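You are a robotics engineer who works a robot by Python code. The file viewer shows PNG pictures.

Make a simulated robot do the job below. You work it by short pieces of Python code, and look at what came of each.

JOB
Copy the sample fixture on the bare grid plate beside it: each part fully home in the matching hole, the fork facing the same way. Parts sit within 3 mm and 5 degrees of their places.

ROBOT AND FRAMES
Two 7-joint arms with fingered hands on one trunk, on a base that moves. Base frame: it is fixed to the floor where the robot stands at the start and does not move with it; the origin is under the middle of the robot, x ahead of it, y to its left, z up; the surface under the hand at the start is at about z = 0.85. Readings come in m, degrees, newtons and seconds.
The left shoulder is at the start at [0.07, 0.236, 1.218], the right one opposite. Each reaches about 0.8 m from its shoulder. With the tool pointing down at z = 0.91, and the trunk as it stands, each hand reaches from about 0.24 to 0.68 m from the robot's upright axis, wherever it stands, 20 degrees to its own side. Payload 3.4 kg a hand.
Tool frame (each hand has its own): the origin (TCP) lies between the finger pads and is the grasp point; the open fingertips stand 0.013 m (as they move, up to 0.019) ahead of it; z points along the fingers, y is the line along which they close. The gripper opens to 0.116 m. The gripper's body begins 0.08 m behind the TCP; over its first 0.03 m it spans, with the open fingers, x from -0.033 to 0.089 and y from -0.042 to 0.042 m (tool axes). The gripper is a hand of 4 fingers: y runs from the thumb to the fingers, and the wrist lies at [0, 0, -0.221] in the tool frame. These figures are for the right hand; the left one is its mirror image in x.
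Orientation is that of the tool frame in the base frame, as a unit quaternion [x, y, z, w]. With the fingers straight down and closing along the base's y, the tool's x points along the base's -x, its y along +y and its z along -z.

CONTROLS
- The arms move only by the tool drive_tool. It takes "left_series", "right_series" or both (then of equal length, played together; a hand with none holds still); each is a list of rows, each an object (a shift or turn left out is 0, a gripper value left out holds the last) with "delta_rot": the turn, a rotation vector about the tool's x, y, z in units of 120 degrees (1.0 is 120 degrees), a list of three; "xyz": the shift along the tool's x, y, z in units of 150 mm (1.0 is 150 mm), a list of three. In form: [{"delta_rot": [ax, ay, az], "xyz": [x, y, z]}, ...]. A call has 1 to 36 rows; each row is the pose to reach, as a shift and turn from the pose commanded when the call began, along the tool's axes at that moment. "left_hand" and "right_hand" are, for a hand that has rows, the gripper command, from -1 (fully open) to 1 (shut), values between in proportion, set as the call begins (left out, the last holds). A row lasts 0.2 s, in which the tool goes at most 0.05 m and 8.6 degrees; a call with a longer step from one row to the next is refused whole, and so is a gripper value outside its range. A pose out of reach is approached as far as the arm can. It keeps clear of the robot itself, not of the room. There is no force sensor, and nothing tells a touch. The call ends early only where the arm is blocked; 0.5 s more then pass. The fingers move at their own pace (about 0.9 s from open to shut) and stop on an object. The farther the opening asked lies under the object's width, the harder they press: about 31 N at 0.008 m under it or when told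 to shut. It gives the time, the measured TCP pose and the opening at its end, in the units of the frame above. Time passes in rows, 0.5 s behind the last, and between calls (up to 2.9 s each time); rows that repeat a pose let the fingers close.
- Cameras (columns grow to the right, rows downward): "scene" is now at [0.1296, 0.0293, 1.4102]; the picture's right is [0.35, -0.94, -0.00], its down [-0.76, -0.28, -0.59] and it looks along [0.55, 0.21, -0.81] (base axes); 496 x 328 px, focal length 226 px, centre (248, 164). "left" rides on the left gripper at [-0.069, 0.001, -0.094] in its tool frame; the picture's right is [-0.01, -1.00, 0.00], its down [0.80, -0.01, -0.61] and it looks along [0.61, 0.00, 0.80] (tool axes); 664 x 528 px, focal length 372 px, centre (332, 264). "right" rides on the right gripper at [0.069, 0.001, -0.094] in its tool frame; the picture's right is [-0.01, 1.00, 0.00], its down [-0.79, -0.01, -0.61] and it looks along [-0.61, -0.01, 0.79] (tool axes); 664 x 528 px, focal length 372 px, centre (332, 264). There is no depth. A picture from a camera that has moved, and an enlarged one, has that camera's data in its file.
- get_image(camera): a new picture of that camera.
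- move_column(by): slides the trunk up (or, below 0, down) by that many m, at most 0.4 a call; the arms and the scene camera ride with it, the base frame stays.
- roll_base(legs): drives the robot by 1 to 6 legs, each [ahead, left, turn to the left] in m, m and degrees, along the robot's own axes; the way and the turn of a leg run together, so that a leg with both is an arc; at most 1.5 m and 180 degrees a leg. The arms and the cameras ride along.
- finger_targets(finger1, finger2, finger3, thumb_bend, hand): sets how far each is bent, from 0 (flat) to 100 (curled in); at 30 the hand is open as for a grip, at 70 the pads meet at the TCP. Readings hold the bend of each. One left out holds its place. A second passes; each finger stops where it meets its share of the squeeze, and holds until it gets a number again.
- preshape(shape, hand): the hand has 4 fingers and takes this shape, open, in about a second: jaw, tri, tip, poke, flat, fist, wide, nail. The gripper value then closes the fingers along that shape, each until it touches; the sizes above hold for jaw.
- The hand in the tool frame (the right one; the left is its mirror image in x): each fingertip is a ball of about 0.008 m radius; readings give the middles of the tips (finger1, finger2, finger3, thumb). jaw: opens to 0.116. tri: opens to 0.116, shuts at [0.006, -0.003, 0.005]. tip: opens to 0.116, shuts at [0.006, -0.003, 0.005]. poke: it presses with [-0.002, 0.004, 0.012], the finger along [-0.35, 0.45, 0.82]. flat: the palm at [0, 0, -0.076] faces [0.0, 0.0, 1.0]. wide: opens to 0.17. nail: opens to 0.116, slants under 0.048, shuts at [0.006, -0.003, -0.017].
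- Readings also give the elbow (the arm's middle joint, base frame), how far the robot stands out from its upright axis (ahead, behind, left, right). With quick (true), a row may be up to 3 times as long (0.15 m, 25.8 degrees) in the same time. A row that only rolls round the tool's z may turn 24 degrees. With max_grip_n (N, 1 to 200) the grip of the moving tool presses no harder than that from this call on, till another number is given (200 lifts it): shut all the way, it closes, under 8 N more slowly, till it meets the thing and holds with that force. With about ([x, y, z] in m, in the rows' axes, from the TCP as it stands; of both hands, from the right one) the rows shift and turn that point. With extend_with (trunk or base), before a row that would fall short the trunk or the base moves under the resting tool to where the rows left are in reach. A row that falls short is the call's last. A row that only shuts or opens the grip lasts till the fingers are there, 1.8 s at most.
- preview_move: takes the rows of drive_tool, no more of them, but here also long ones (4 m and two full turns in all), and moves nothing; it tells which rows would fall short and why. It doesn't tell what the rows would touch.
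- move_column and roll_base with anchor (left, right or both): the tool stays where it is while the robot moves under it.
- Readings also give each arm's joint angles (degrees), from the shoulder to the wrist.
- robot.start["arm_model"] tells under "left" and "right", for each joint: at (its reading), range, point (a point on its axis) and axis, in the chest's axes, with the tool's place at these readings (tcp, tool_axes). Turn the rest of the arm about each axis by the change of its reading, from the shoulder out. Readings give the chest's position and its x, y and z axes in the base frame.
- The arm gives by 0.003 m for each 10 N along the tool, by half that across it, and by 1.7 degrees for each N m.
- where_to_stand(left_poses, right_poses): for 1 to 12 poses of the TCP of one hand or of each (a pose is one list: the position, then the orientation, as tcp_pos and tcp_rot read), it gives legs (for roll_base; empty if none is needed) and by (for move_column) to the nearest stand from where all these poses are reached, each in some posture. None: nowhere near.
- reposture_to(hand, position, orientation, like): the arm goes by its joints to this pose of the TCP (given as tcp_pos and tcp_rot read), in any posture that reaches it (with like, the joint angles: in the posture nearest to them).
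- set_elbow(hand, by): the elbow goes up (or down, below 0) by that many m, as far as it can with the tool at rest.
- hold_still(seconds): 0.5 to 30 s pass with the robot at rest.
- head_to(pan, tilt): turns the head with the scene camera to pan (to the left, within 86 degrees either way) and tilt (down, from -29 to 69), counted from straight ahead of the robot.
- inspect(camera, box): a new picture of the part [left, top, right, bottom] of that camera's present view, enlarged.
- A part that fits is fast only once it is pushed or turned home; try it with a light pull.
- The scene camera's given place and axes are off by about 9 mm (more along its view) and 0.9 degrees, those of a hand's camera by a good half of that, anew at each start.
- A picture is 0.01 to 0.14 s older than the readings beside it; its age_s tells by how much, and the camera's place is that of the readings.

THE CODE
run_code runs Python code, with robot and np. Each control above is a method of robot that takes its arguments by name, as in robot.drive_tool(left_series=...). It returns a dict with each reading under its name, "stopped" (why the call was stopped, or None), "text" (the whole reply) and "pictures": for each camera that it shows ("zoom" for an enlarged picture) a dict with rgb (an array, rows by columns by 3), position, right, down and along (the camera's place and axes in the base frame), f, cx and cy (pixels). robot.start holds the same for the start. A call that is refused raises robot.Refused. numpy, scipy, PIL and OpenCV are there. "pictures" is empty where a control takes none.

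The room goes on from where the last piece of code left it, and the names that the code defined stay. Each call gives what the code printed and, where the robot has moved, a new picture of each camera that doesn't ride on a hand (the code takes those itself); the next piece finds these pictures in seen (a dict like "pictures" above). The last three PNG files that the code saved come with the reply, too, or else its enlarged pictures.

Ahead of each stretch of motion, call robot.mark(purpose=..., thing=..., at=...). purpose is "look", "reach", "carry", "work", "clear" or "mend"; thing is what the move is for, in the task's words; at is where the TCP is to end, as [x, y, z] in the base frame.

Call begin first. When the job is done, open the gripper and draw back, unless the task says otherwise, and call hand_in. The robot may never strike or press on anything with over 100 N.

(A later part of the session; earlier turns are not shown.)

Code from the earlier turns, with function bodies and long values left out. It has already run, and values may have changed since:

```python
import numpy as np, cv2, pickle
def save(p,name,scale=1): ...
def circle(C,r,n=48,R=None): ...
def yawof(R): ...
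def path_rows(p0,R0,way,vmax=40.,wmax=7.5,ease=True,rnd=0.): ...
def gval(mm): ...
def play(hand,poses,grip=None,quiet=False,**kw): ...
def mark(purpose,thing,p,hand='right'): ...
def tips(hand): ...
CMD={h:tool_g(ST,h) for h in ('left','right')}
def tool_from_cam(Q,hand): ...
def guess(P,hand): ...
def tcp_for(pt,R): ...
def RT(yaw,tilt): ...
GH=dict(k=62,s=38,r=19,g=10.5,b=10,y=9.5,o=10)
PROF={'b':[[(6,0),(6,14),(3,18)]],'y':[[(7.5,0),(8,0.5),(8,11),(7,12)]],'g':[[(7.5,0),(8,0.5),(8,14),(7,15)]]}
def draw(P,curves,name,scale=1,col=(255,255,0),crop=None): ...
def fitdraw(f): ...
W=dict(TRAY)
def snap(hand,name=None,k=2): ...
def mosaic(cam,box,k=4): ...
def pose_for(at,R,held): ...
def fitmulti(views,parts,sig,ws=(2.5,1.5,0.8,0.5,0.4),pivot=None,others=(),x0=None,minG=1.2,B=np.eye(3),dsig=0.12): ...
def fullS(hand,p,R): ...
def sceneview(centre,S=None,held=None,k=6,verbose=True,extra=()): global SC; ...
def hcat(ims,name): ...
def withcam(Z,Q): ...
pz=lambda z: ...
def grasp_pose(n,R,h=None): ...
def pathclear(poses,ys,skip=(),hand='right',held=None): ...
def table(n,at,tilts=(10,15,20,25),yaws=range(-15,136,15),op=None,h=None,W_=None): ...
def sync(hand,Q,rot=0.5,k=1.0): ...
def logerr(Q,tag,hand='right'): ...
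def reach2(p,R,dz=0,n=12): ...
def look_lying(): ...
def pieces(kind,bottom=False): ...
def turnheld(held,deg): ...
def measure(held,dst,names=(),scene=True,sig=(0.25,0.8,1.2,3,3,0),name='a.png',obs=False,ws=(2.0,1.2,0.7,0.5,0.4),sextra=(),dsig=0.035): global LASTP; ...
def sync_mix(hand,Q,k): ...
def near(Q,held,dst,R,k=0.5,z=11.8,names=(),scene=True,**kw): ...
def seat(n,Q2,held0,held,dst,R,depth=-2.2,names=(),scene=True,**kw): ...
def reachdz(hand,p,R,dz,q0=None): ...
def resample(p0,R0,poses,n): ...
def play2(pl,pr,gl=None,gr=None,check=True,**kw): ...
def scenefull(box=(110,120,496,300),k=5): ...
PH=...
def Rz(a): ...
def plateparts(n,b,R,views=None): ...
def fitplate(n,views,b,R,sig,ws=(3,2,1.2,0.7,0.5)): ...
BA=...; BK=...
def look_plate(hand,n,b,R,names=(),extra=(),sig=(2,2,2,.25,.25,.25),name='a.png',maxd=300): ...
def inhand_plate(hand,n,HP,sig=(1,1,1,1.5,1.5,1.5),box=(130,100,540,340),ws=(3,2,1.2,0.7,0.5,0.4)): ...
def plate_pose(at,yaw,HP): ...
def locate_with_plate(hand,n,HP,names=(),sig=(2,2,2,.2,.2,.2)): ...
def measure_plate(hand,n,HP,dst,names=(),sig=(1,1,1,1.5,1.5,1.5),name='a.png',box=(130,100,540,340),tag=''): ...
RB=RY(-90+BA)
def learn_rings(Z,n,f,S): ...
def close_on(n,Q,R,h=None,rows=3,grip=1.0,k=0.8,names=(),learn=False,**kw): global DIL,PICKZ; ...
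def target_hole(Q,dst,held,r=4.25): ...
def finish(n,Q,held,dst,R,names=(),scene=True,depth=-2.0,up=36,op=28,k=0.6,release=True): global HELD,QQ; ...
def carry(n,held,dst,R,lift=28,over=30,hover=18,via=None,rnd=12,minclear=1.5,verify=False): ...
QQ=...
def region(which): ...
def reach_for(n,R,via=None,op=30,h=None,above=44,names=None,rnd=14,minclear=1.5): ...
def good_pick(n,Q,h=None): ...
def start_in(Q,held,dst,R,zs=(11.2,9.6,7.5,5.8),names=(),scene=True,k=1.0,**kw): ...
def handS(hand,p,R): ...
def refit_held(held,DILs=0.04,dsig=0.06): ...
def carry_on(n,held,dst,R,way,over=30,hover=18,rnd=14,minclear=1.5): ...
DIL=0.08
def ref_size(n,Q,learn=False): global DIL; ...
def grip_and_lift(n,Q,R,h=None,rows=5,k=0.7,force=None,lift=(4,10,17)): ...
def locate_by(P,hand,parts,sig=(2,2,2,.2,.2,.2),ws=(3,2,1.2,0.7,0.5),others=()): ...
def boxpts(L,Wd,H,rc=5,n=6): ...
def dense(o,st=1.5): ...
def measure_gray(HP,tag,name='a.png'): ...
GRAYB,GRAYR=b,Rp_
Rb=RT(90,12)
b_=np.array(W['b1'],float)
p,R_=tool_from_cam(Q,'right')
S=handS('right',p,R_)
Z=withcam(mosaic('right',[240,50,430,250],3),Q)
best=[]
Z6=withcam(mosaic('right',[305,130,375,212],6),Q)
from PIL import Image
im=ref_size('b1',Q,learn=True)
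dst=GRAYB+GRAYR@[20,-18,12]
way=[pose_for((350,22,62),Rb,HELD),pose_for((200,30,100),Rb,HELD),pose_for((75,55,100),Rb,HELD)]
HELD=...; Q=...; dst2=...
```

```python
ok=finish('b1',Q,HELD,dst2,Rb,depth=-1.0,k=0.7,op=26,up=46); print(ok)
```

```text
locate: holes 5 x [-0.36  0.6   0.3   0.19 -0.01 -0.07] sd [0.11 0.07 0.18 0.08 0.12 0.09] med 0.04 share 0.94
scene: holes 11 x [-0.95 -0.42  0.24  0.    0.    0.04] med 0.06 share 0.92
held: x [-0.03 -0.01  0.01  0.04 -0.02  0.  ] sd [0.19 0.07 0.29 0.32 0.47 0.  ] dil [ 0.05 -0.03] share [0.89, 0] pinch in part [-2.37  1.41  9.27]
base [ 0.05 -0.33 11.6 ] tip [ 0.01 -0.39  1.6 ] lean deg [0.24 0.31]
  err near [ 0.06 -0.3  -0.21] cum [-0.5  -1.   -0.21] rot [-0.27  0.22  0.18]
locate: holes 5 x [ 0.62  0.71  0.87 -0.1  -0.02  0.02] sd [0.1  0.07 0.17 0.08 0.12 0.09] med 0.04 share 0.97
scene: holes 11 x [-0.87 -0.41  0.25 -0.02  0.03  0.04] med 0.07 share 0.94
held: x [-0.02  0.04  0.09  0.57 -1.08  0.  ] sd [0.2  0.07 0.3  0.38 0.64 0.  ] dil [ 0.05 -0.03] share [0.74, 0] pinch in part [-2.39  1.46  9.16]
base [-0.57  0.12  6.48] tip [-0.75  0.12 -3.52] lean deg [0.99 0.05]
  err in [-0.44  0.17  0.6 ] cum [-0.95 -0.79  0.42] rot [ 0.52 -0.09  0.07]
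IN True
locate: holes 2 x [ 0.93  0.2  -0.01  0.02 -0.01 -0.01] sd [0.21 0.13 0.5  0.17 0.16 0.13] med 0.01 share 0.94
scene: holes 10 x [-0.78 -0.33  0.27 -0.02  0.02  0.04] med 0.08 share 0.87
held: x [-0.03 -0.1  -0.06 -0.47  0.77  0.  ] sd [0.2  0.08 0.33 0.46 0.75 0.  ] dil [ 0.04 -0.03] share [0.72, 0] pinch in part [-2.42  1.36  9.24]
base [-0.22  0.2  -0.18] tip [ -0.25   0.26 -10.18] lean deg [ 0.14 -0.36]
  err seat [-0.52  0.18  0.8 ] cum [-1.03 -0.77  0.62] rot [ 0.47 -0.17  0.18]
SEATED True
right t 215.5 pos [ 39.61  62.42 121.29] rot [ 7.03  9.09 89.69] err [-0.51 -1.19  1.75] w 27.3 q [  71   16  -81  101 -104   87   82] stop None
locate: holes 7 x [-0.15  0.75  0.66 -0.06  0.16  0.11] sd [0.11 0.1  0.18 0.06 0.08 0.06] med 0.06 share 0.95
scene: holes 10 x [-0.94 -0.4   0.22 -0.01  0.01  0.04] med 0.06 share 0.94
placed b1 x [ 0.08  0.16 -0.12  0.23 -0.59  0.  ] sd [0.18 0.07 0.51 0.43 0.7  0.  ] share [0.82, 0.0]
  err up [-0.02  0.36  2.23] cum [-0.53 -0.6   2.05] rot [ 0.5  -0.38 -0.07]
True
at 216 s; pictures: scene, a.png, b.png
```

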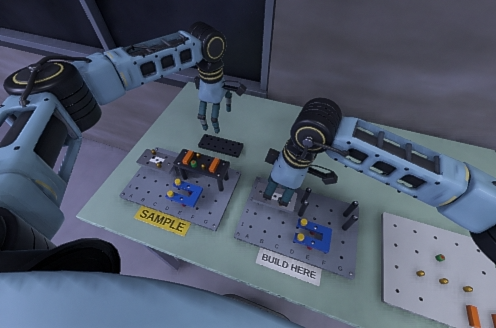

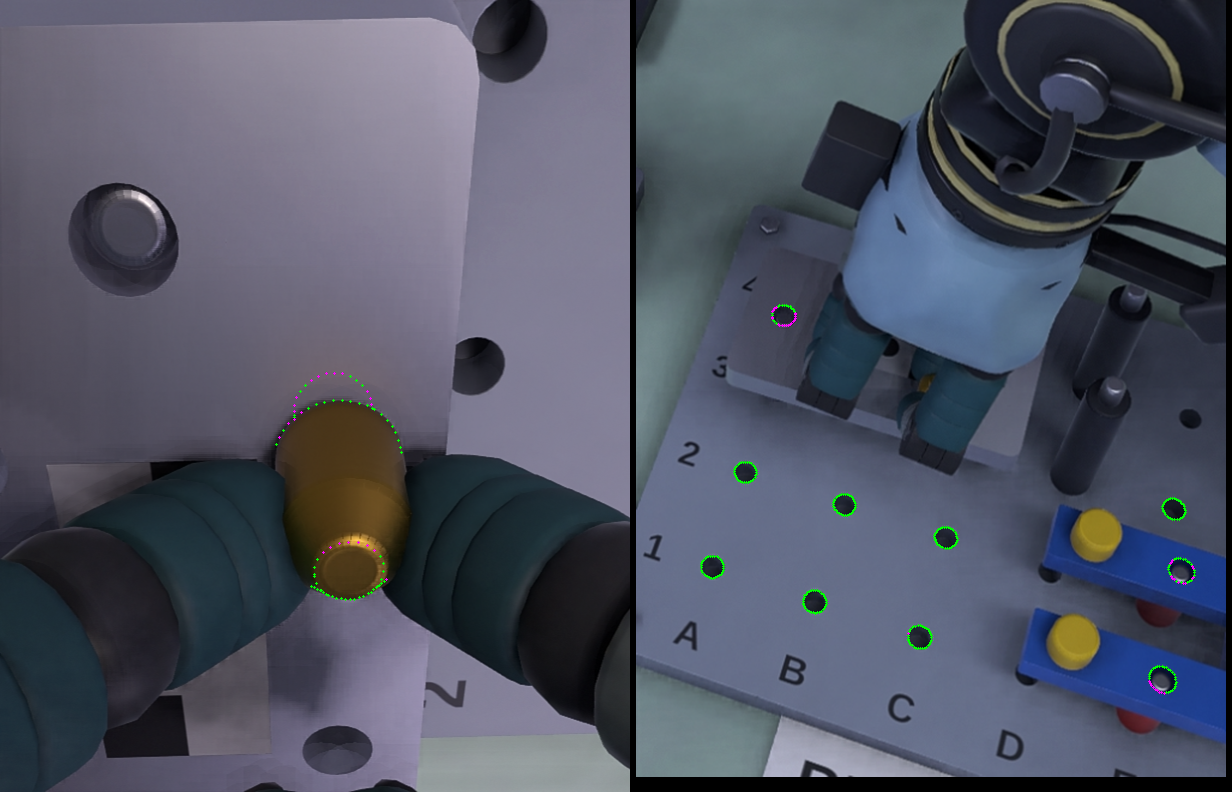

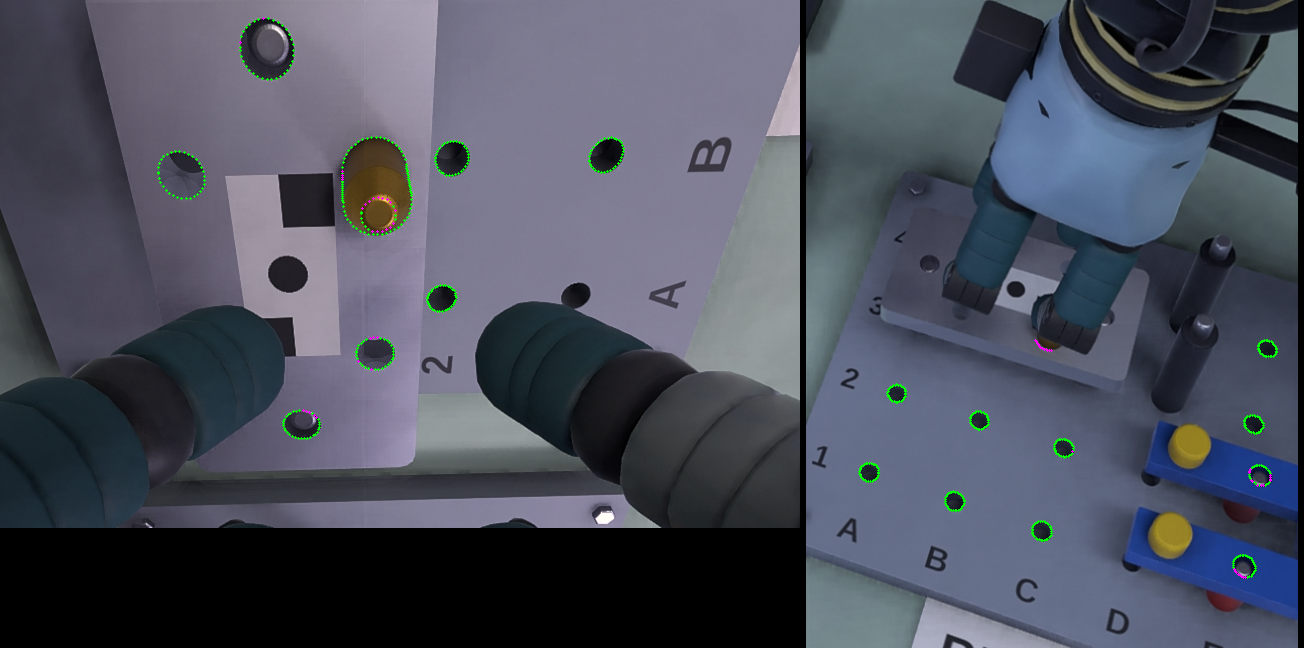

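```python
Q=reach_for('b2',Rb,via=[(tcp_for((160,35,112),Rb),Rb),(tcp_for((340,24,90),Rb),Rb)],names=['b3','g'],above=44,op=28,rnd=25)
if Q is not None and good_pick('b2',Q):
    hcat([ref_size('b2',Q)],'b.png')
    HELD=grip_and_lift('b2',Q,Rb)
```

```text
rows 14 clear (np.float64(8.0), 'b2', 14)
right t 218.6 pos [402.86  21.2   17.59] rot [ 9.51  9.47 89.61] err [ 0.41 -1.3  -0.25] w 28.9 q [ 50  84 -79 118 -97  60  32] stop None
locate: holes 0 x [-0.97  0.52 -0.18 -0.02  0.01  0.  ] sd [0.63 0.09 0.83 0.19 0.2  0.2 ] med 0.06 share 0.84
pinch off [ 0.85 -1.03  9.43] rot err [-0.11  0.26 -0.02]
  err pick b2 [ 0.85 -1.03  0.43] cum [ 0.55 -1.83  1.13] rot [-0.11  0.26 -0.02]
reference: x [-0.02  0.03 -0.   -0.03  0.01  0.  ] dil -0.015 share 0.92
tips [[19.3, 12.5, 4.3], [17.8, -11.0, 4.9]] gap 7.5
refit share 0.99 axis [-11.9   3.2] pinch in part [0.15 1.24 8.27] dil [-0.]
at 222 s; pictures: scene, a.png, b.png, c.png
```

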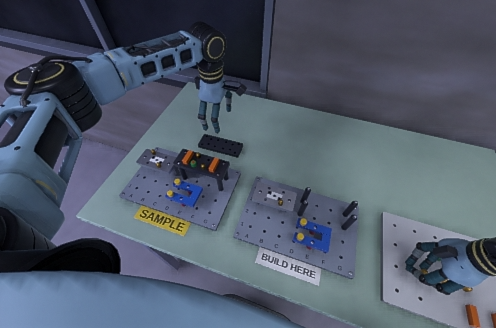

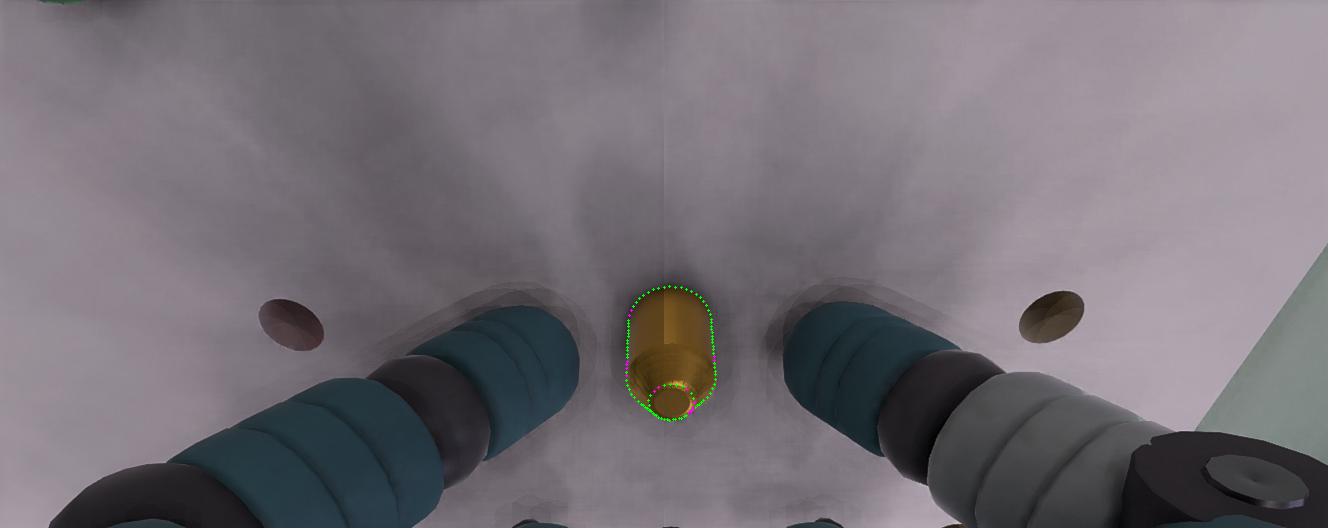

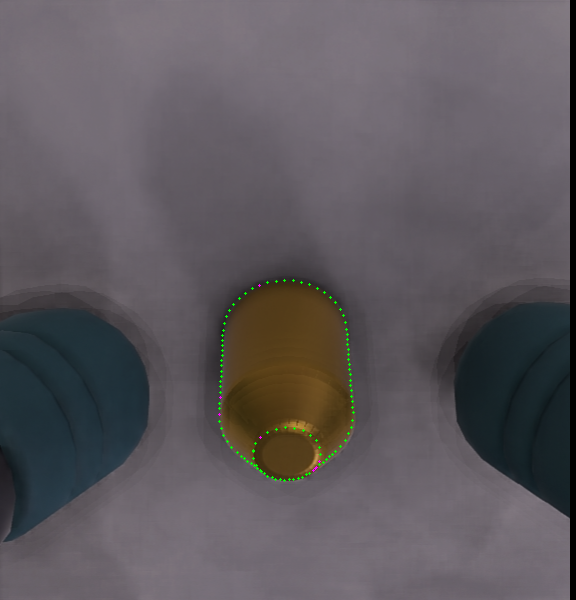

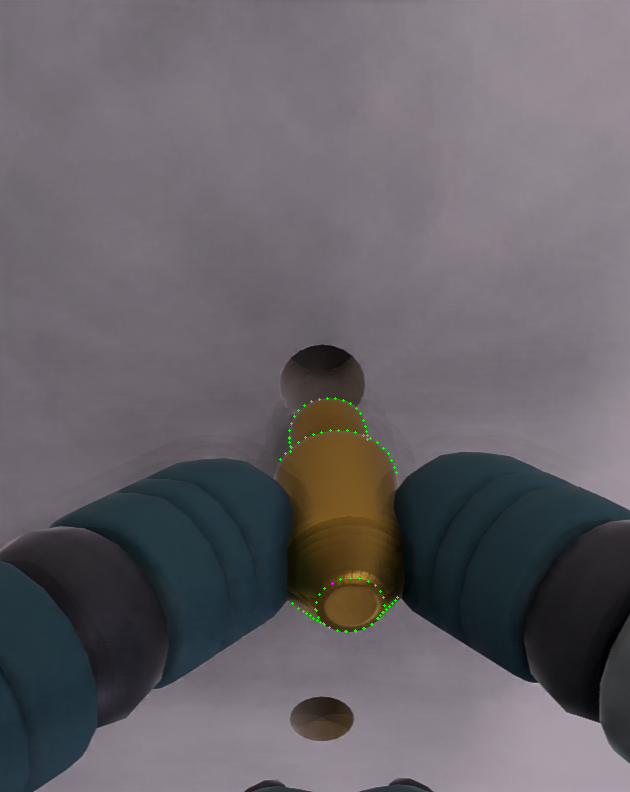

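```python
DIL=0.015
HELD,sh=refit_held(HELD,DIL,0.04)
region('plate')
dst=GRAYB+GRAYR@[-20,18,12]; print(dst)
way=[pose_for((400,22,62),Rb,HELD),pose_for((230,35,104),Rb,HELD),pose_for((50,85,106),Rb,HELD)]
if carry_on('b2',HELD,dst,Rb,way,over=32,hover=18,rnd=20):
    Q,HELD=measure(HELD,dst,sig=(0.5,0.8,1,2,2,0)); logerr(Q,'hover b2')
    dst2=target_hole(Q,dst,HELD); print(dst2)
```

```text
refit share 0.98 axis [-11.8   3.3] pinch in part [0.2  1.25 8.32] dil [0.02]
[19.9819 98.0036 56.9503]
rows 14 clear (np.float64(8.0), 'gray/held', 14)
right t 226.2 pos [ 1.67 97.64 91.79] rot [ 6.81 11.81 89.28] err [-0.96 -2.11 -0.29] w 3.6 q [  70    8  -82   84 -104   82   74] stop None
locate: holes 4 x [ 0.92 -0.6   0.82 -0.    0.12  0.07] sd [0.13 0.07 0.17 0.05 0.07 0.06] med 0.05 share 1.0
scene: holes 10 x [-0.68 -0.53  0.27 -0.03  0.05 -0.  ] med 0.1 share 0.87
held: x [ 0.09 -0.13  0.29  2.12 -0.65  0.  ] sd [0.36 0.08 0.48 0.32 0.55 0.  ] dil [ 0.02 -0.03] share [0.89, 0] pinch in part [0.29 1.12 8.07]
base [-1.07 -1.67 17.54] tip [-1.13 -2.04  7.55] lean deg [0.35 2.17]
  err hover b2 [-0.93 -1.49 -0.76] cum [-2.03 -1.39 -0.76] rot [-0.05 -0.31 -0.15]
hole seen 28 of 33 pts, off [-0.05  0.02] share 0.96
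[19.9336 98.0274 56.9503]
at 226 s; pictures: scene, c.png, a.png
```

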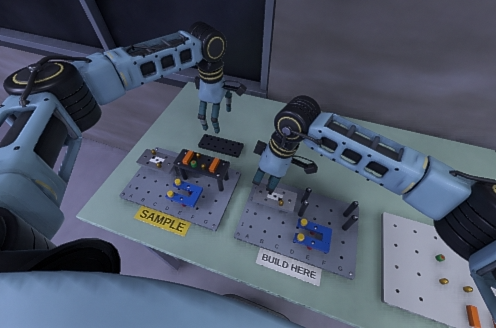

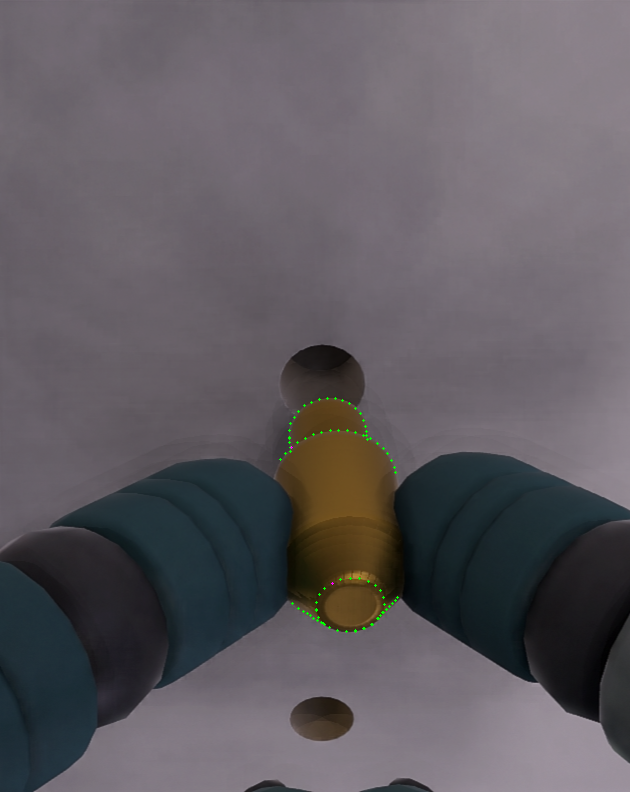

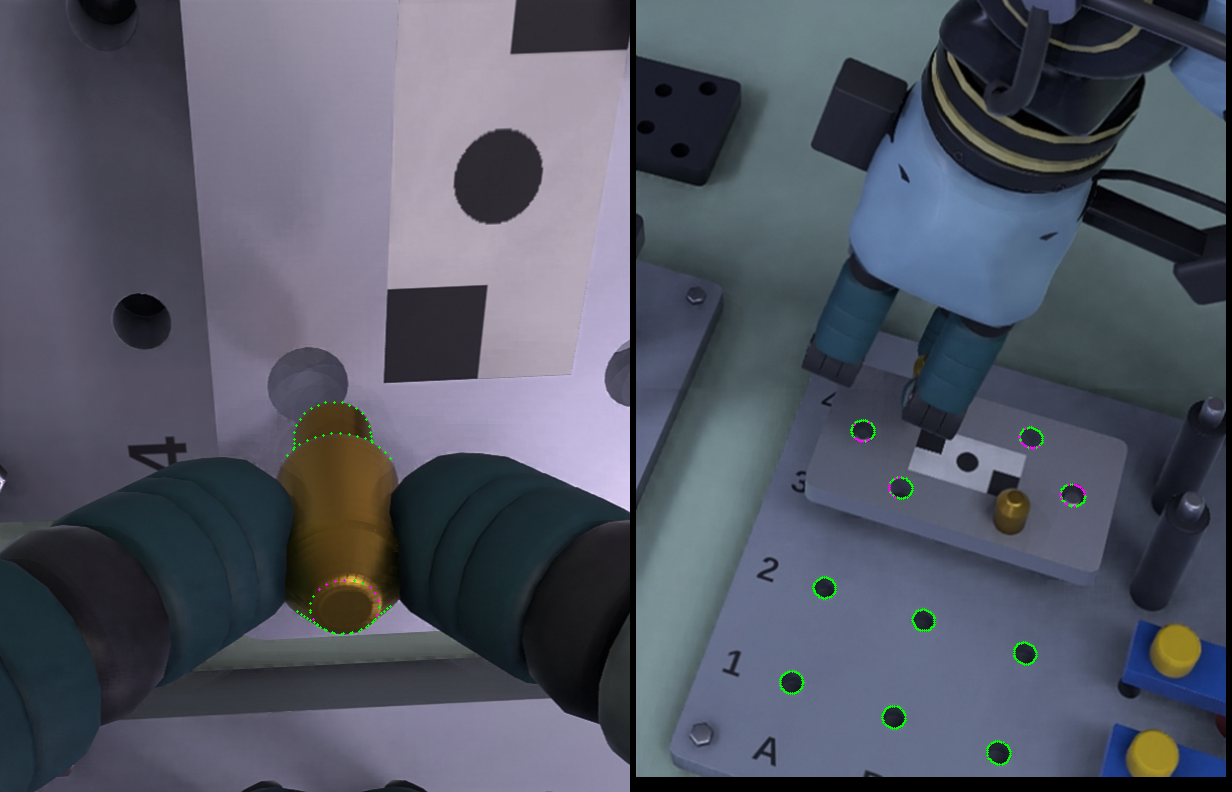

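```python
ok=finish('b2',Q,HELD,dst2,Rb,depth=-1.0,k=0.75,op=26,up=46); print(ok)
```

```text
locate: holes 3 x [ 0.29 -1.06  0.26  0.03  0.19 -0.02] sd [0.13 0.09 0.16 0.06 0.08 0.06] med 0.03 share 0.99
scene: holes 10 x [-0.65 -0.47  0.21 -0.03  0.05 -0.  ] med 0.08 share 0.88
held: x [-0.   -0.    0.02  0.11  0.11  0.  ] sd [0.2  0.07 0.28 0.32 0.48 0.  ] dil [ 0.02 -0.03] share [0.86, 0] pinch in part [0.29 1.12 8.05]
base [ 0.84 -0.26 11.75] tip [ 0.88 -0.29  1.75] lean deg [-0.22  0.2 ]
  err near [ 0.81 -0.23 -0.08] cum [-0.99 -1.24 -0.65] rot [-0.09 -0.11 -0.11]
locate: holes 2 x [-1.4   0.1   0.24  0.01  0.02 -0.01] sd [0.32 0.29 0.29 0.17 0.2  0.1 ] med 0.02 share 1.0
scene: holes 10 x [-0.68 -0.51  0.37 -0.05  0.05 -0.  ] med 0.1 share 0.9
held: x [-0.03 -0.    0.11  0.01 -0.95  0.  ] sd [0.2  0.08 0.28 0.5  0.68 0.  ] dil [ 0.03 -0.03] share [0.75, 0] pinch in part [0.26 1.12 7.95]
base [0.7  0.41 6.15] tip [ 0.54  0.38 -3.85] lean deg [0.92 0.19]
  err in [0.8  0.44 0.24] cum [-0.31 -0.77 -0.4 ] rot [-0.18 -0.03 -0.15]
IN True
locate: holes 3 x [ 0.56  0.11  0.8   0.03 -0.01  0.03] sd [0.24 0.2  0.23 0.13 0.19 0.06] med 0.02 share 1.0
scene: holes 10 x [-0.97 -0.53  0.65 -0.07 -0.01  0.04] med 0.1 share 0.82
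held: x [-0.03 -0.02  0.03 -0.13  0.18  0.  ] sd [0.21 0.08 0.31 0.5  0.74 0.  ] dil [ 0.03 -0.03] share [0.71, 0] pinch in part [0.23 1.1  7.91]
base [-0.27  0.32  0.94] tip [-0.37  0.31 -9.06] lean deg [0.62 0.07]
  err seat [0.24 0.57 1.79] cum [-0.87 -0.64  1.16] rot [-0.2  -0.15 -0.13]
SEATED True
right t 230.3 pos [  3.18  96.59 119.29] rot [ 8.    9.75 89.4 ] err [ 1.07 -2.46  0.64] w 25.6 q [  73    8  -81   87 -103   84   77] stop None
locate: holes 4 x [-0.3  -0.55 -0.24  0.06  0.15 -0.  ] sd [0.16 0.1  0.2  0.06 0.07 0.05] med 0.04 share 0.98
scene: holes 10 x [-0.74 -0.46  0.19 -0.02  0.01  0.03] med 0.08 share 0.86
placed b2 x [-0.16  0.14  0.73 -0.04 -1.19  0.  ] sd [0.13 0.07 0.31 0.42 0.53 0.  ] share [0.85, 0.94]
  err up [ 0.86 -0.47  0.41] cum [-0.25 -1.68 -0.23] rot [-0.22 -0.12 -0.13]
True
at 230 s; pictures: scene, a.png, b.png
```

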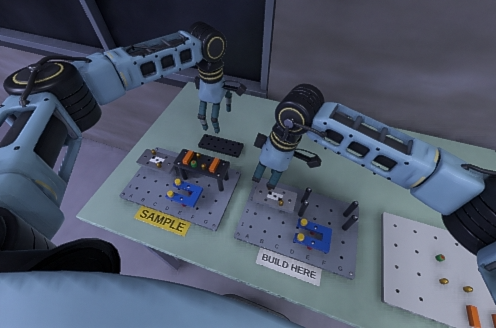

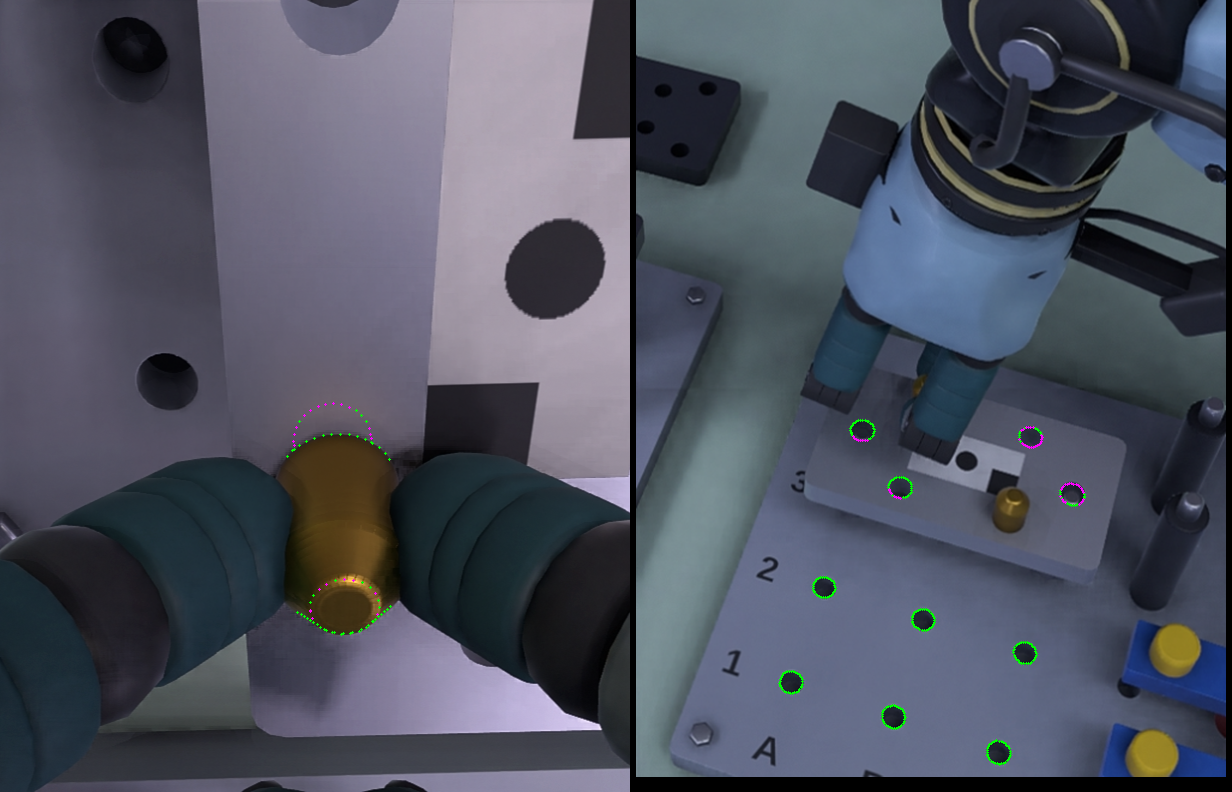

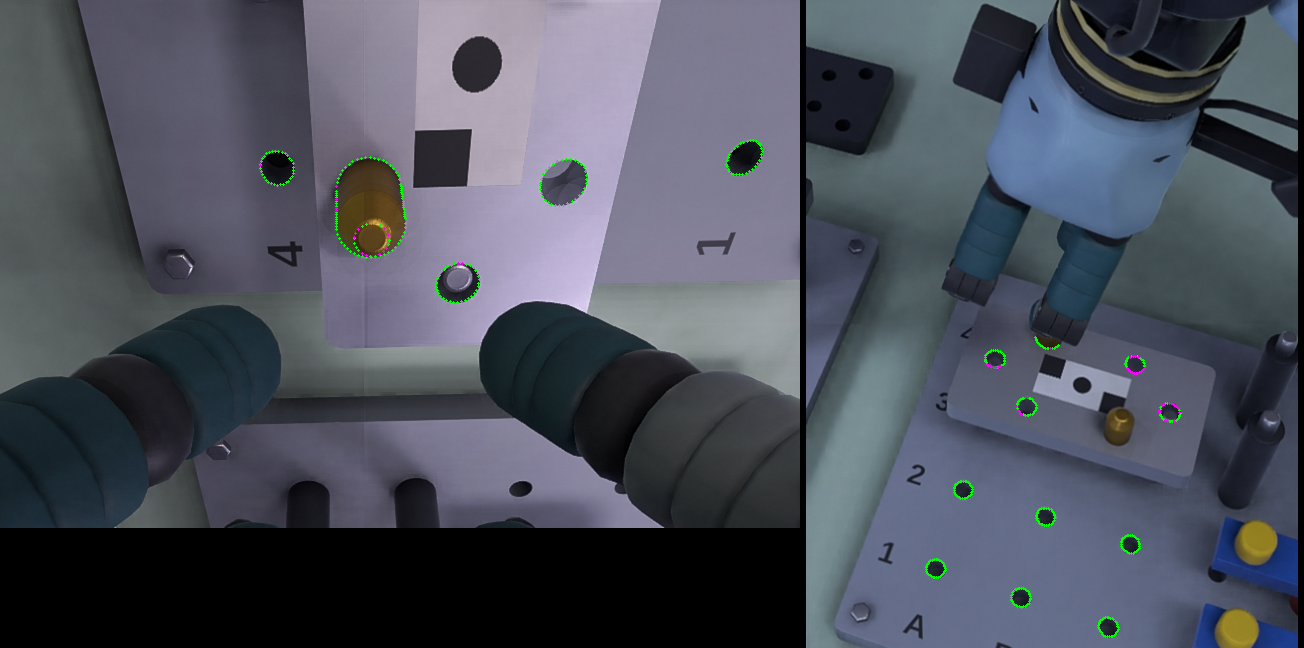

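```python
Sg=scenefull(); pr,Rr=tool_from_cam(QQ,'right')
b,Rp_,g=fitplate('gray',[(QQ,handS('right',pr,Rr)),(Sg,fullS('right',pr,Rr))],np.array([40,80,45.]),np.eye(3),(1,1,1,1.5,1.5,1)); print('gray',b.round(2),g['x'].round(2),g['sd'].round(2),[round(v['share'],2) for v in g['V']])
b,Rk,g=fitplate('black',[(Sg,None)],BK,Rz(BA),(3,3,0,0,0,2)); print('black',b.round(2),g['x'].round(2),round(g['share'],2))
P=snap('left'); Qg=guess(P,'left')
draw(Qg,[(np.concatenate([circle(BK+Rz(BA)@[x,y,12],r) for (x,y),r in PH['black']]),(0,255,0))],'a.png',0.7)
W3=dict(W); W3['black']=(180,100,70)
table('g',W['g'],yaws=range(-15,136,15))
def tb(order):
    Wx=dict(W3)
    for n,at in order:
        Wx.pop(n); table(n,at,W_=Wx,tilts=(10,15,20,25,30)); Wx[n]=at
tb([('g',(165,85,82)),('b3',(195,85,82)),('b4',(165,115,82)),('o1',(140,100,82)),('o2',(220,100,82))])
```

```text
holes 24 rms 0.498 r 4.169
gray [40.06 80.11 45.14] [ 0.06  0.14  0.14 -0.28 -0.04  0.26] [0.07 0.08 0.19 0.59 0.33 0.18] [0.74, 0.68]
black [-192.11  244.48  -14.  ] [ 0.17 -0.29  0.    0.    0.    0.02] 0.87
g   [470, 77, 0]    -15    0   15   30   45   60   75   90  105  120  135
   tilt 10           32   39   36   30   22   15   11   10   14    9    1 
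   tilt 15           30   37   35   28   21   14   10   10   14   11    3 
   tilt 20           28   34   33   26   19   12    9   10   15   12    4 
   tilt 25           26   31   31   24   17   11    8   10   16   13    6 
g   [165, 85, 82]   -15    0   15   30   45   60   75   90  105  120  135
   tilt 10           17*  15   14   14   15   11   11   11   11   11   11 
   tilt 15           17*  15   15   17   17   14   15   15   15   14   14 
   tilt 20           17*  15   15   18   20   18   18   18   18   18   18 
   tilt 25           17*  15   15   18   22   21   21   21   21   21   21 
   tilt 30           17*  15   15   18   22   24   24   25   24   24   24 
b3  [195, 85, 82]   -15    0   15   30   45   60   75   90  105  120  135
   tilt 10           -7*  -9   -6   -0    0   -3   -7   -7   -7   -3    0 
   tilt 15           -7*  -9   -5    0    0   -3   -4   -4   -4   -3    0 
   tilt 20           -7*  -9   -5    0    2   -0   -1   -1   -1   -0    2 
   tilt 25           -7*  -8   -5    0    3    2    2    2    2    2    3 
   tilt 30           -8*  -8   -4    0    5    5    5    5    5    5    5 
b4  [165, 115, 82]  -15    0   15   30   45   60   75   90  105  120  135
   tilt 10            6*  13   12    8    4   -3   -7   -9   -6   -0    0 
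   tilt 15            5*  11   12    7    3   -3   -7   -9   -5    0    0 
   tilt 20            3*  10   11    6    2   -4   -7   -9   -5   -0    1 
   tilt 25            2*   8   10    5    1   -5   -7   -8   -5   -1    1 
   tilt 30            1*   6    9    4   -0   -5   -8   -8   -4   -2    1 
o1  [140, 100, 82]  -15    0   15   30   45   60   75   90  105  120  135
   tilt 10           -9*  -2   -5  -12   -8   -1    6   11    4   -3   -9 
   tilt 15           -9*  -2   -5  -12   -9   -2    6   11    4   -3   -9 
   tilt 20           -9*  -3   -5  -12   -9   -2    5   10    3   -4   -9 
   tilt 25          -10*  -3   -5  -11   -9   -3    4   10    3   -4  -10 
   tilt 30          -10*  -4   -5  -11   -9   -4    3    9    2   -5  -10 
o2  [220, 100, 82]  -15    0   15   30   45   60   75   90  105  120  135
   tilt 10            4   -0   -8  -12   -6   -6   -3   -0   -5   -7   -5 
   tilt 15            4   -1   -8  -12   -6   -3   -1    1   -4   -6   -5 
   tilt 20            4*  -1   -9  -12   -6   -0    2    2   -3   -3   -3 
   tilt 25            4*  -2   -9  -12   -6    0    5    3    0    0    0 
   tilt 30            4*  -3   -9  -12   -6    0    7    5    3    3    3
at 230 s; pictures: a.png
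```

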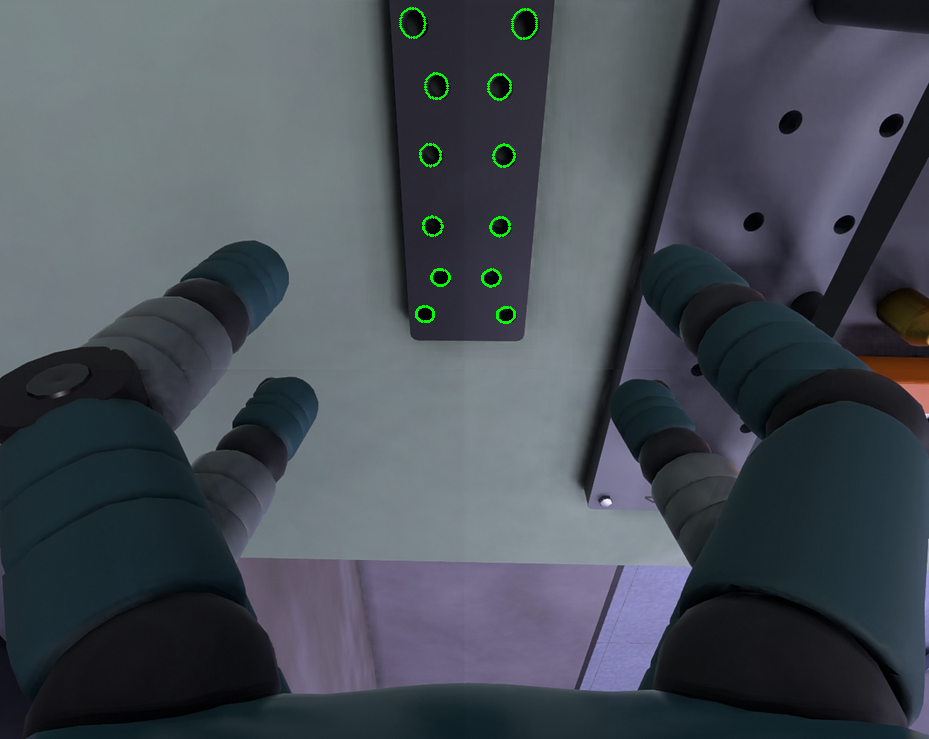

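```python
def tb(order,tilts=(10,15,20)):
    Wx=dict(W3)
    for n,at in order:
        table(n,Wx[n],W_=Wx,tilts=tilts[:2],op=52 if n[0]=='o' else None); Wx.pop(n); table(n,at,W_=Wx,tilts=tilts,op=52 if n[0]=='o' else None); Wx[n]=at
tb([('o1',(220,100,82)),('b3',(195,85,82)),('g',(165,85,82)),('b4',(165,115,82)),('o2',(140,100,82))])
```

```text
o1  [520, -32, 0]   -15    0   15   30   45   60   75   90  105  120  135
   tilt 10           -0   -1   -0   -2   -9    1    8    2    4   12    9 
   tilt 15            1   -1   -0   -1   -6    2    8    2    3   10    8 
o1  [220, 100, 82]  -15    0   15   30   45   60   75   90  105  120  135
   tilt 10            8   12    8    5    4    5    8   12    8    5    4 
   tilt 15            8   12    8    5    4    5    8   12    8    5    4 
   tilt 20            8*  12    8    5    4    5    8   12    8    5    4 
b3  [470, 22, 0]    -15    0   15   30   45   60   75   90  105  120  135
   tilt 10            1    2    1   -3    2   10   14   11   11   15   18 
   tilt 15            2    4    2   -1    3   11   14   11   11   14   17 
b3  [195, 85, 82]   -15    0   15   30   45   60   75   90  105  120  135
   tilt 10           -8* -10   -9   -9   -6   -3    3    9    8    4    0 
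   tilt 15           -8* -10   -9   -9   -6   -3    2    8    8    4   -1 
   tilt 20           -8* -10   -9   -9   -7   -4    1    7    7    3   -1 
g   [470, 77, 0]    -15    0   15   30   45   60   75   90  105  120  135
   tilt 10           32   39   48   55   59   52   45   36   30   27   28 
   tilt 15           30   37   45   53   57   50   42   34   28   26   28 
g   [165, 85, 82]   -15    0   15   30   45   60   75   90  105  120  135
   tilt 10           -5*  -9   -8   -1    5   10   11   11   11   10    5 
   tilt 15           -4*  -9   -8   -2    4    9   14   15   14    9    4 
   tilt 20           -4*  -8   -8   -2    3    8   14   18   14    8    3 
b4  [520, 22, 0]    -15    0   15   30   45   60   75   90  105  120  135
   tilt 10           21   27   34   41   46   46   40   33   26   21   19 
   tilt 15           20   25   32   39   45   44   38   31   24   19   18 
b4  [165, 115, 82]  -15    0   15   30   45   60   75   90  105  120  135
   tilt 10            6*  12   12    8    4   -3   -7   -9   -6   -0    0 
   tilt 15            5*  11   12    7    3   -3   -7   -9   -5    0    0 
   tilt 20            3*  10   11    6    2   -4   -7   -9   -5   -0    1 
o2  [570, -32, 0]   -15    0   15   30   45   60   75   90  105  120  135
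   tilt 10           99   99   99   99   99   99   99   99   99   99   99 
   tilt 15           99   99   99   99   99   99   99   99   99   99   99 
o2  [140, 100, 82]  -15    0   15   30   45   60   75   90  105  120  135
   tilt 10           -9*  -2   -5  -12   -8   -1    6   11    4   -3   -9 
   tilt 15           -9*  -2   -5  -12   -9   -2    6   11    4   -3   -9 
   tilt 20           -9*  -3   -5  -12   -9   -2    5   10    3   -4   -9
at 230 s; pictures: none, as the robot has not moved
```

```python
def tb(order):
    Wx=dict(W3)
    for n,at,tl in order:
        table(n,Wx[n],W_=Wx,tilts=tl,op=54 if n[0]=='o' else None); Wx.pop(n); table(n,at,W_=Wx,tilts=tl,op=54 if n[0]=='o' else None); Wx[n]=at
tb([('o2',(220,100,82),(15,20,25)),('b3',(195,85,82),(10,15)),('g',(165,85,82),(10,15)),('b4',(165,115,82),(10,15)),('o1',(140,100,82),(10,15))])
Z=mosaic('scene',[440,270,496,328],6); save(Z,'a.png',2)
```

```text
o2  [570, -32, 0]   -15    0   15   30   45   60   75   90  105  120  135
   tilt 15           -1   -2   -0   -2   -2   -2   -1    1   -1   -2   -2 
   tilt 20           -1   -2   -0    1    1    1    2    4    2    1    1 
   tilt 25           -2   -2   -0    4    4    4    5    7    5    4    4 
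o2  [220, 100, 82]  -15    0   15   30   45   60   75   90  105  120  135
   tilt 15            8   12    8    5    4    5    8   12    8    5    4 
   tilt 20            8*  12    8    5    4    5    8   12    8    5    4 
   tilt 25            8*  12    8    5    4    5    8   12    8    5    4 
b3  [470, 22, 0]    -15    0   15   30   45   60   75   90  105  120  135
   tilt 10            1    2    1   -3    2   10   14   11   11   15   18 
   tilt 15            2    4    2   -1    3   11   14   11   11   14   17 
b3  [195, 85, 82]   -15    0   15   30   45   60   75   90  105  120  135
   tilt 10           -8* -10   -9   -9   -6   -3    3    9    8    4    0 
   tilt 15           -8* -10   -9   -9   -6   -3    2    8    8    4   -1 
g   [470, 77, 0]    -15    0   15   30   45   60   75   90  105  120  135
   tilt 10           32   39   48   55   59   52   45   36   30   27   28 
   tilt 15           30   37   45   53   57   50   42   34   28   26   28 
g   [165, 85, 82]   -15    0   15   30   45   60   75   90  105  120  135
   tilt 10           -5*  -9   -8   -1    5   10   11   11   11   10    5 
   tilt 15           -4*  -9   -8   -2    4    9   14   15   14    9    4 
b4  [520, 22, 0]    -15    0   15   30   45   60   75   90  105  120  135
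   tilt 10           22   27   22   17   11    5    2    2    3    7   -2 
   tilt 15           21   26   21   16   10    4    2    2    3    8   -1 
b4  [165, 115, 82]  -15    0   15   30   45   60   75   90  105  120  135
   tilt 10            6*  12   12    8    4   -3   -7   -9   -6   -0    0 
   tilt 15            5*  11   12    7    3   -3   -7   -9   -5    0    0 
o1  [520, -32, 0]   -15    0   15   30   45   60   75   90  105  120  135
   tilt 10           99   99   99   99   99   99   99   99   99   99   99 
   tilt 15           99   99   99   99   99   99   99   99   99   99   99 
o1  [140, 100, 82]  -15    0   15   30   45   60   75   90  105  120  135
   tilt 10           -9*  -2   -5  -12   -8   -1    6   11    4   -3   -9 
   tilt 15           -9*  -2   -5  -12   -9   -2    6   11    4   -3   -9
at 230 s; pictures: a.png
```

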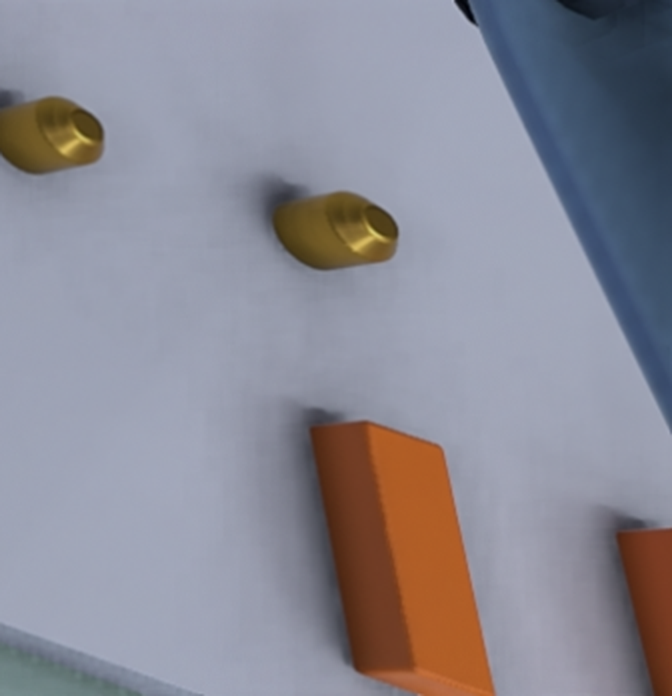

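```python
Ro=RT(90,25)
region('tray')
go2=grasp_pose('o2',Ro)
pr_=path_rows(*CMD['right'],[(tcp_for((160,40,122),RT(90,15)),RT(90,15)),(tcp_for((450,-15,100),Ro),Ro),(go2[0]+[0,0,55],Ro)],rnd=25)
pl_=path_rows(*CMD['left'],[(BK+[0,0,58],RB)])
print(len(pr_),pathclear(pr_,[(21,21),(35,35)]),len(pl_), yawof(RB))
mark('reach','black plate',BK+[0,0,13.2],'left')
if play2(pl_,pr_,gr=gval(54)):
    Q=look_plate('left','black',BK,Rz(BA),sig=(3,3,2,.25,.25,1.0))
    p,R=tool_from_cam(Q,'left'); print(p.round(2),yawof(R), (Rz(-BA)@(p-BK)).round(2))
```

```text
16 (np.float64(30.4), 'k3', 3) 3 [  0.       0.     -88.7842]
left t 234.8 pos [-193.27  244.05   45.19] rot [  0.39   0.08 -88.86] err [-0.98 -0.72  1.19] w 79.4 q [ 74  40 -88  65  82 -78  28] stop None
right t 234.8 pos [553.37 -30.68  73.59] rot [20.09 19.58 88.38] err [-1.52  1.82 -3.97] w 53.9 q [ 54 104 -83 100 -58  66 -18] stop None
locate: holes 0 x [-0.35 -0.43  0.4   0.02 -0.05  0.05] sd [0.06 0.13 0.11 0.15 0.09 0.03] med 0.03 share 0.99
  err over black [1.03 0.17 0.78] cum [ 1.17 -2.82  1.19] rot [ 0.37 -0.11  0.01]
[-191.25  244.94   44.78] [  0.3809   0.2032 -88.7761] [ 1.04  0.15 58.78]
at 235 s; pictures: scene, a.png
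```

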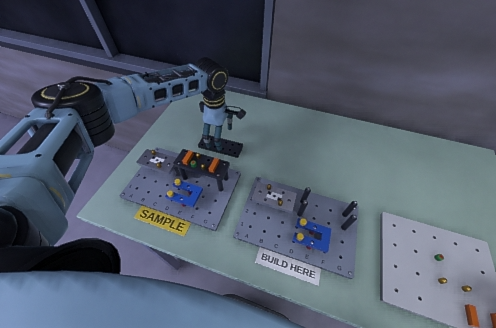

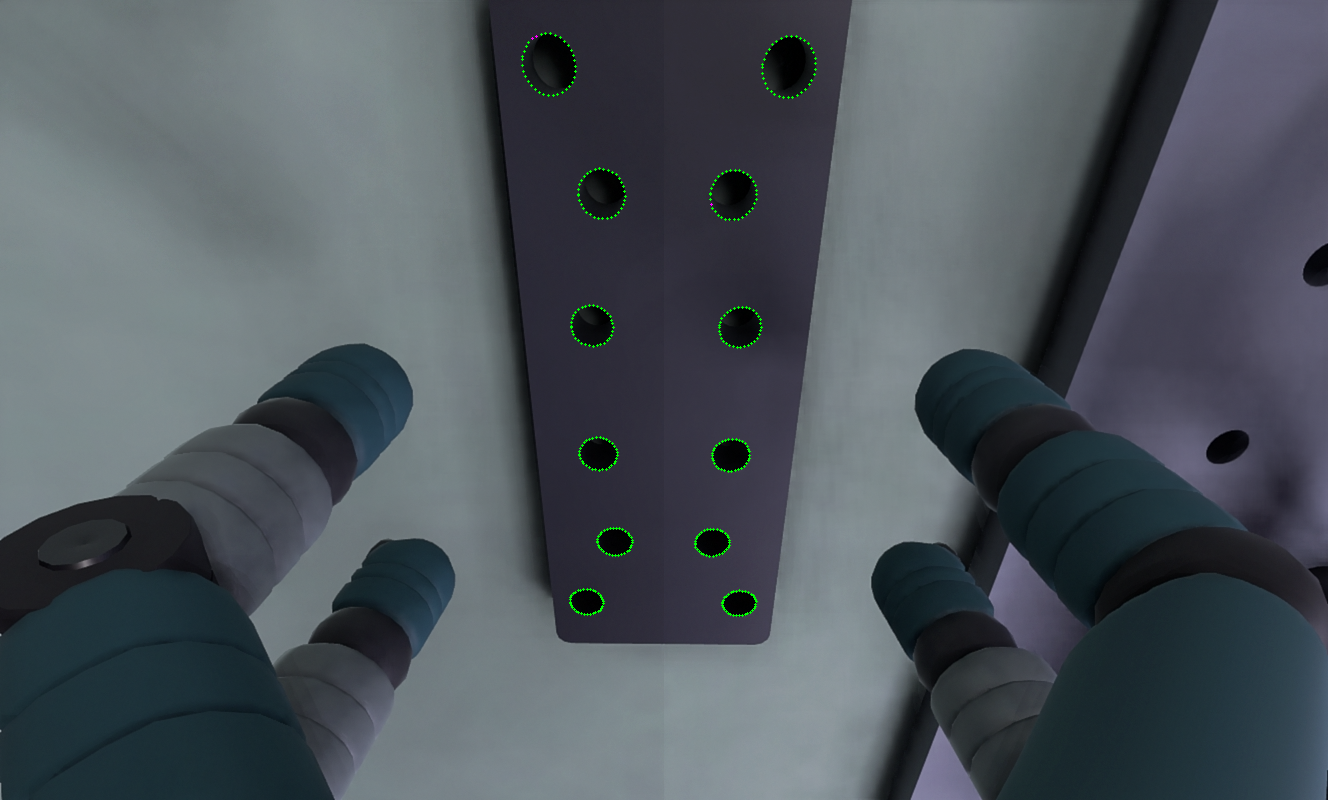

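```python
N,fs=sceneview(np.array([60,80,50.]),None)
b,Rp_,g=fitplate('gray',[(N,None)],np.array([40,80,45.]),np.eye(3),(.3,.3,1,1.5,1,.5),ws=(1.5,1,0.7,0.5)) 
cur=fitdraw(fs)
for n in ('b1','b2'):
    f=fitmulti([(N,None)],[([PROF['b'][0]],np.array(W[n],float),np.eye(3))],(0.2,0.2,2,1,1,0),ws=(2,1.2,0.7,0.5)); print(n,f['x'].round(2),f['sd'].round(2),round(f['share'],2)); cur+=fitdraw(f)
draw(N,cur,'b.png',1.5)
sync('left',Q,k=0.8)
play('left',[(BK+[0,0,z],RB) for z in (47,32,21,15.5)])
Q=look_plate('left','black',BK,Rz(BA),sig=(2,2,2,.25,.25,1.0))
p,R=tool_from_cam(Q,'left'); print(p.round(2),yawof(R), (Rz(-BA)@(p-BK)).round(2)); print(tips('left').round(1))
```

```text
scene: holes 14 x [-2.43  0.44  0.14 -0.06 -0.    0.07] med 0.09 share 0.89
b1 [ 0.15  0.03  1.28 -0.09  0.13  0.  ] [0.1  0.2  0.5  0.95 0.68 0.  ] 0.84
b2 [-0.16 -0.01  0.21  0.11 -0.42  0.  ] [0.1  0.2  0.44 0.95 0.69 0.  ] 0.86
left t 236.1 pos [-193.55  243.71    1.59] rot [ -0.13   0.01 -88.79] err [-1.26 -1.06  0.09] w 79.4 q [ 70  37 -88  59  81 -73  26] stop None
locate: holes 0 x [-0.92  0.43 -0.07  0.09  0.04  0.05] sd [0.04 0.03 0.08 0.13 0.07 0.03] med 0.02 share 0.99
  err over black [-0.4  -0.76 -0.46] cum [ 0.57 -3.61  0.58] rot [ 0.04 -0.05  0.03]
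[-192.68  244.01    1.04] [  0.0722  -0.0071 -88.7528] [-0.41 -0.75 15.04]
[[-19.4  47.3   5. ]
 [ 19.3  46.    4.9]
 [ 19.7 -46.6   5.4]
 [-19.1 -46.8   5.3]]
at 236 s; pictures: scene, b.png, a.png
```

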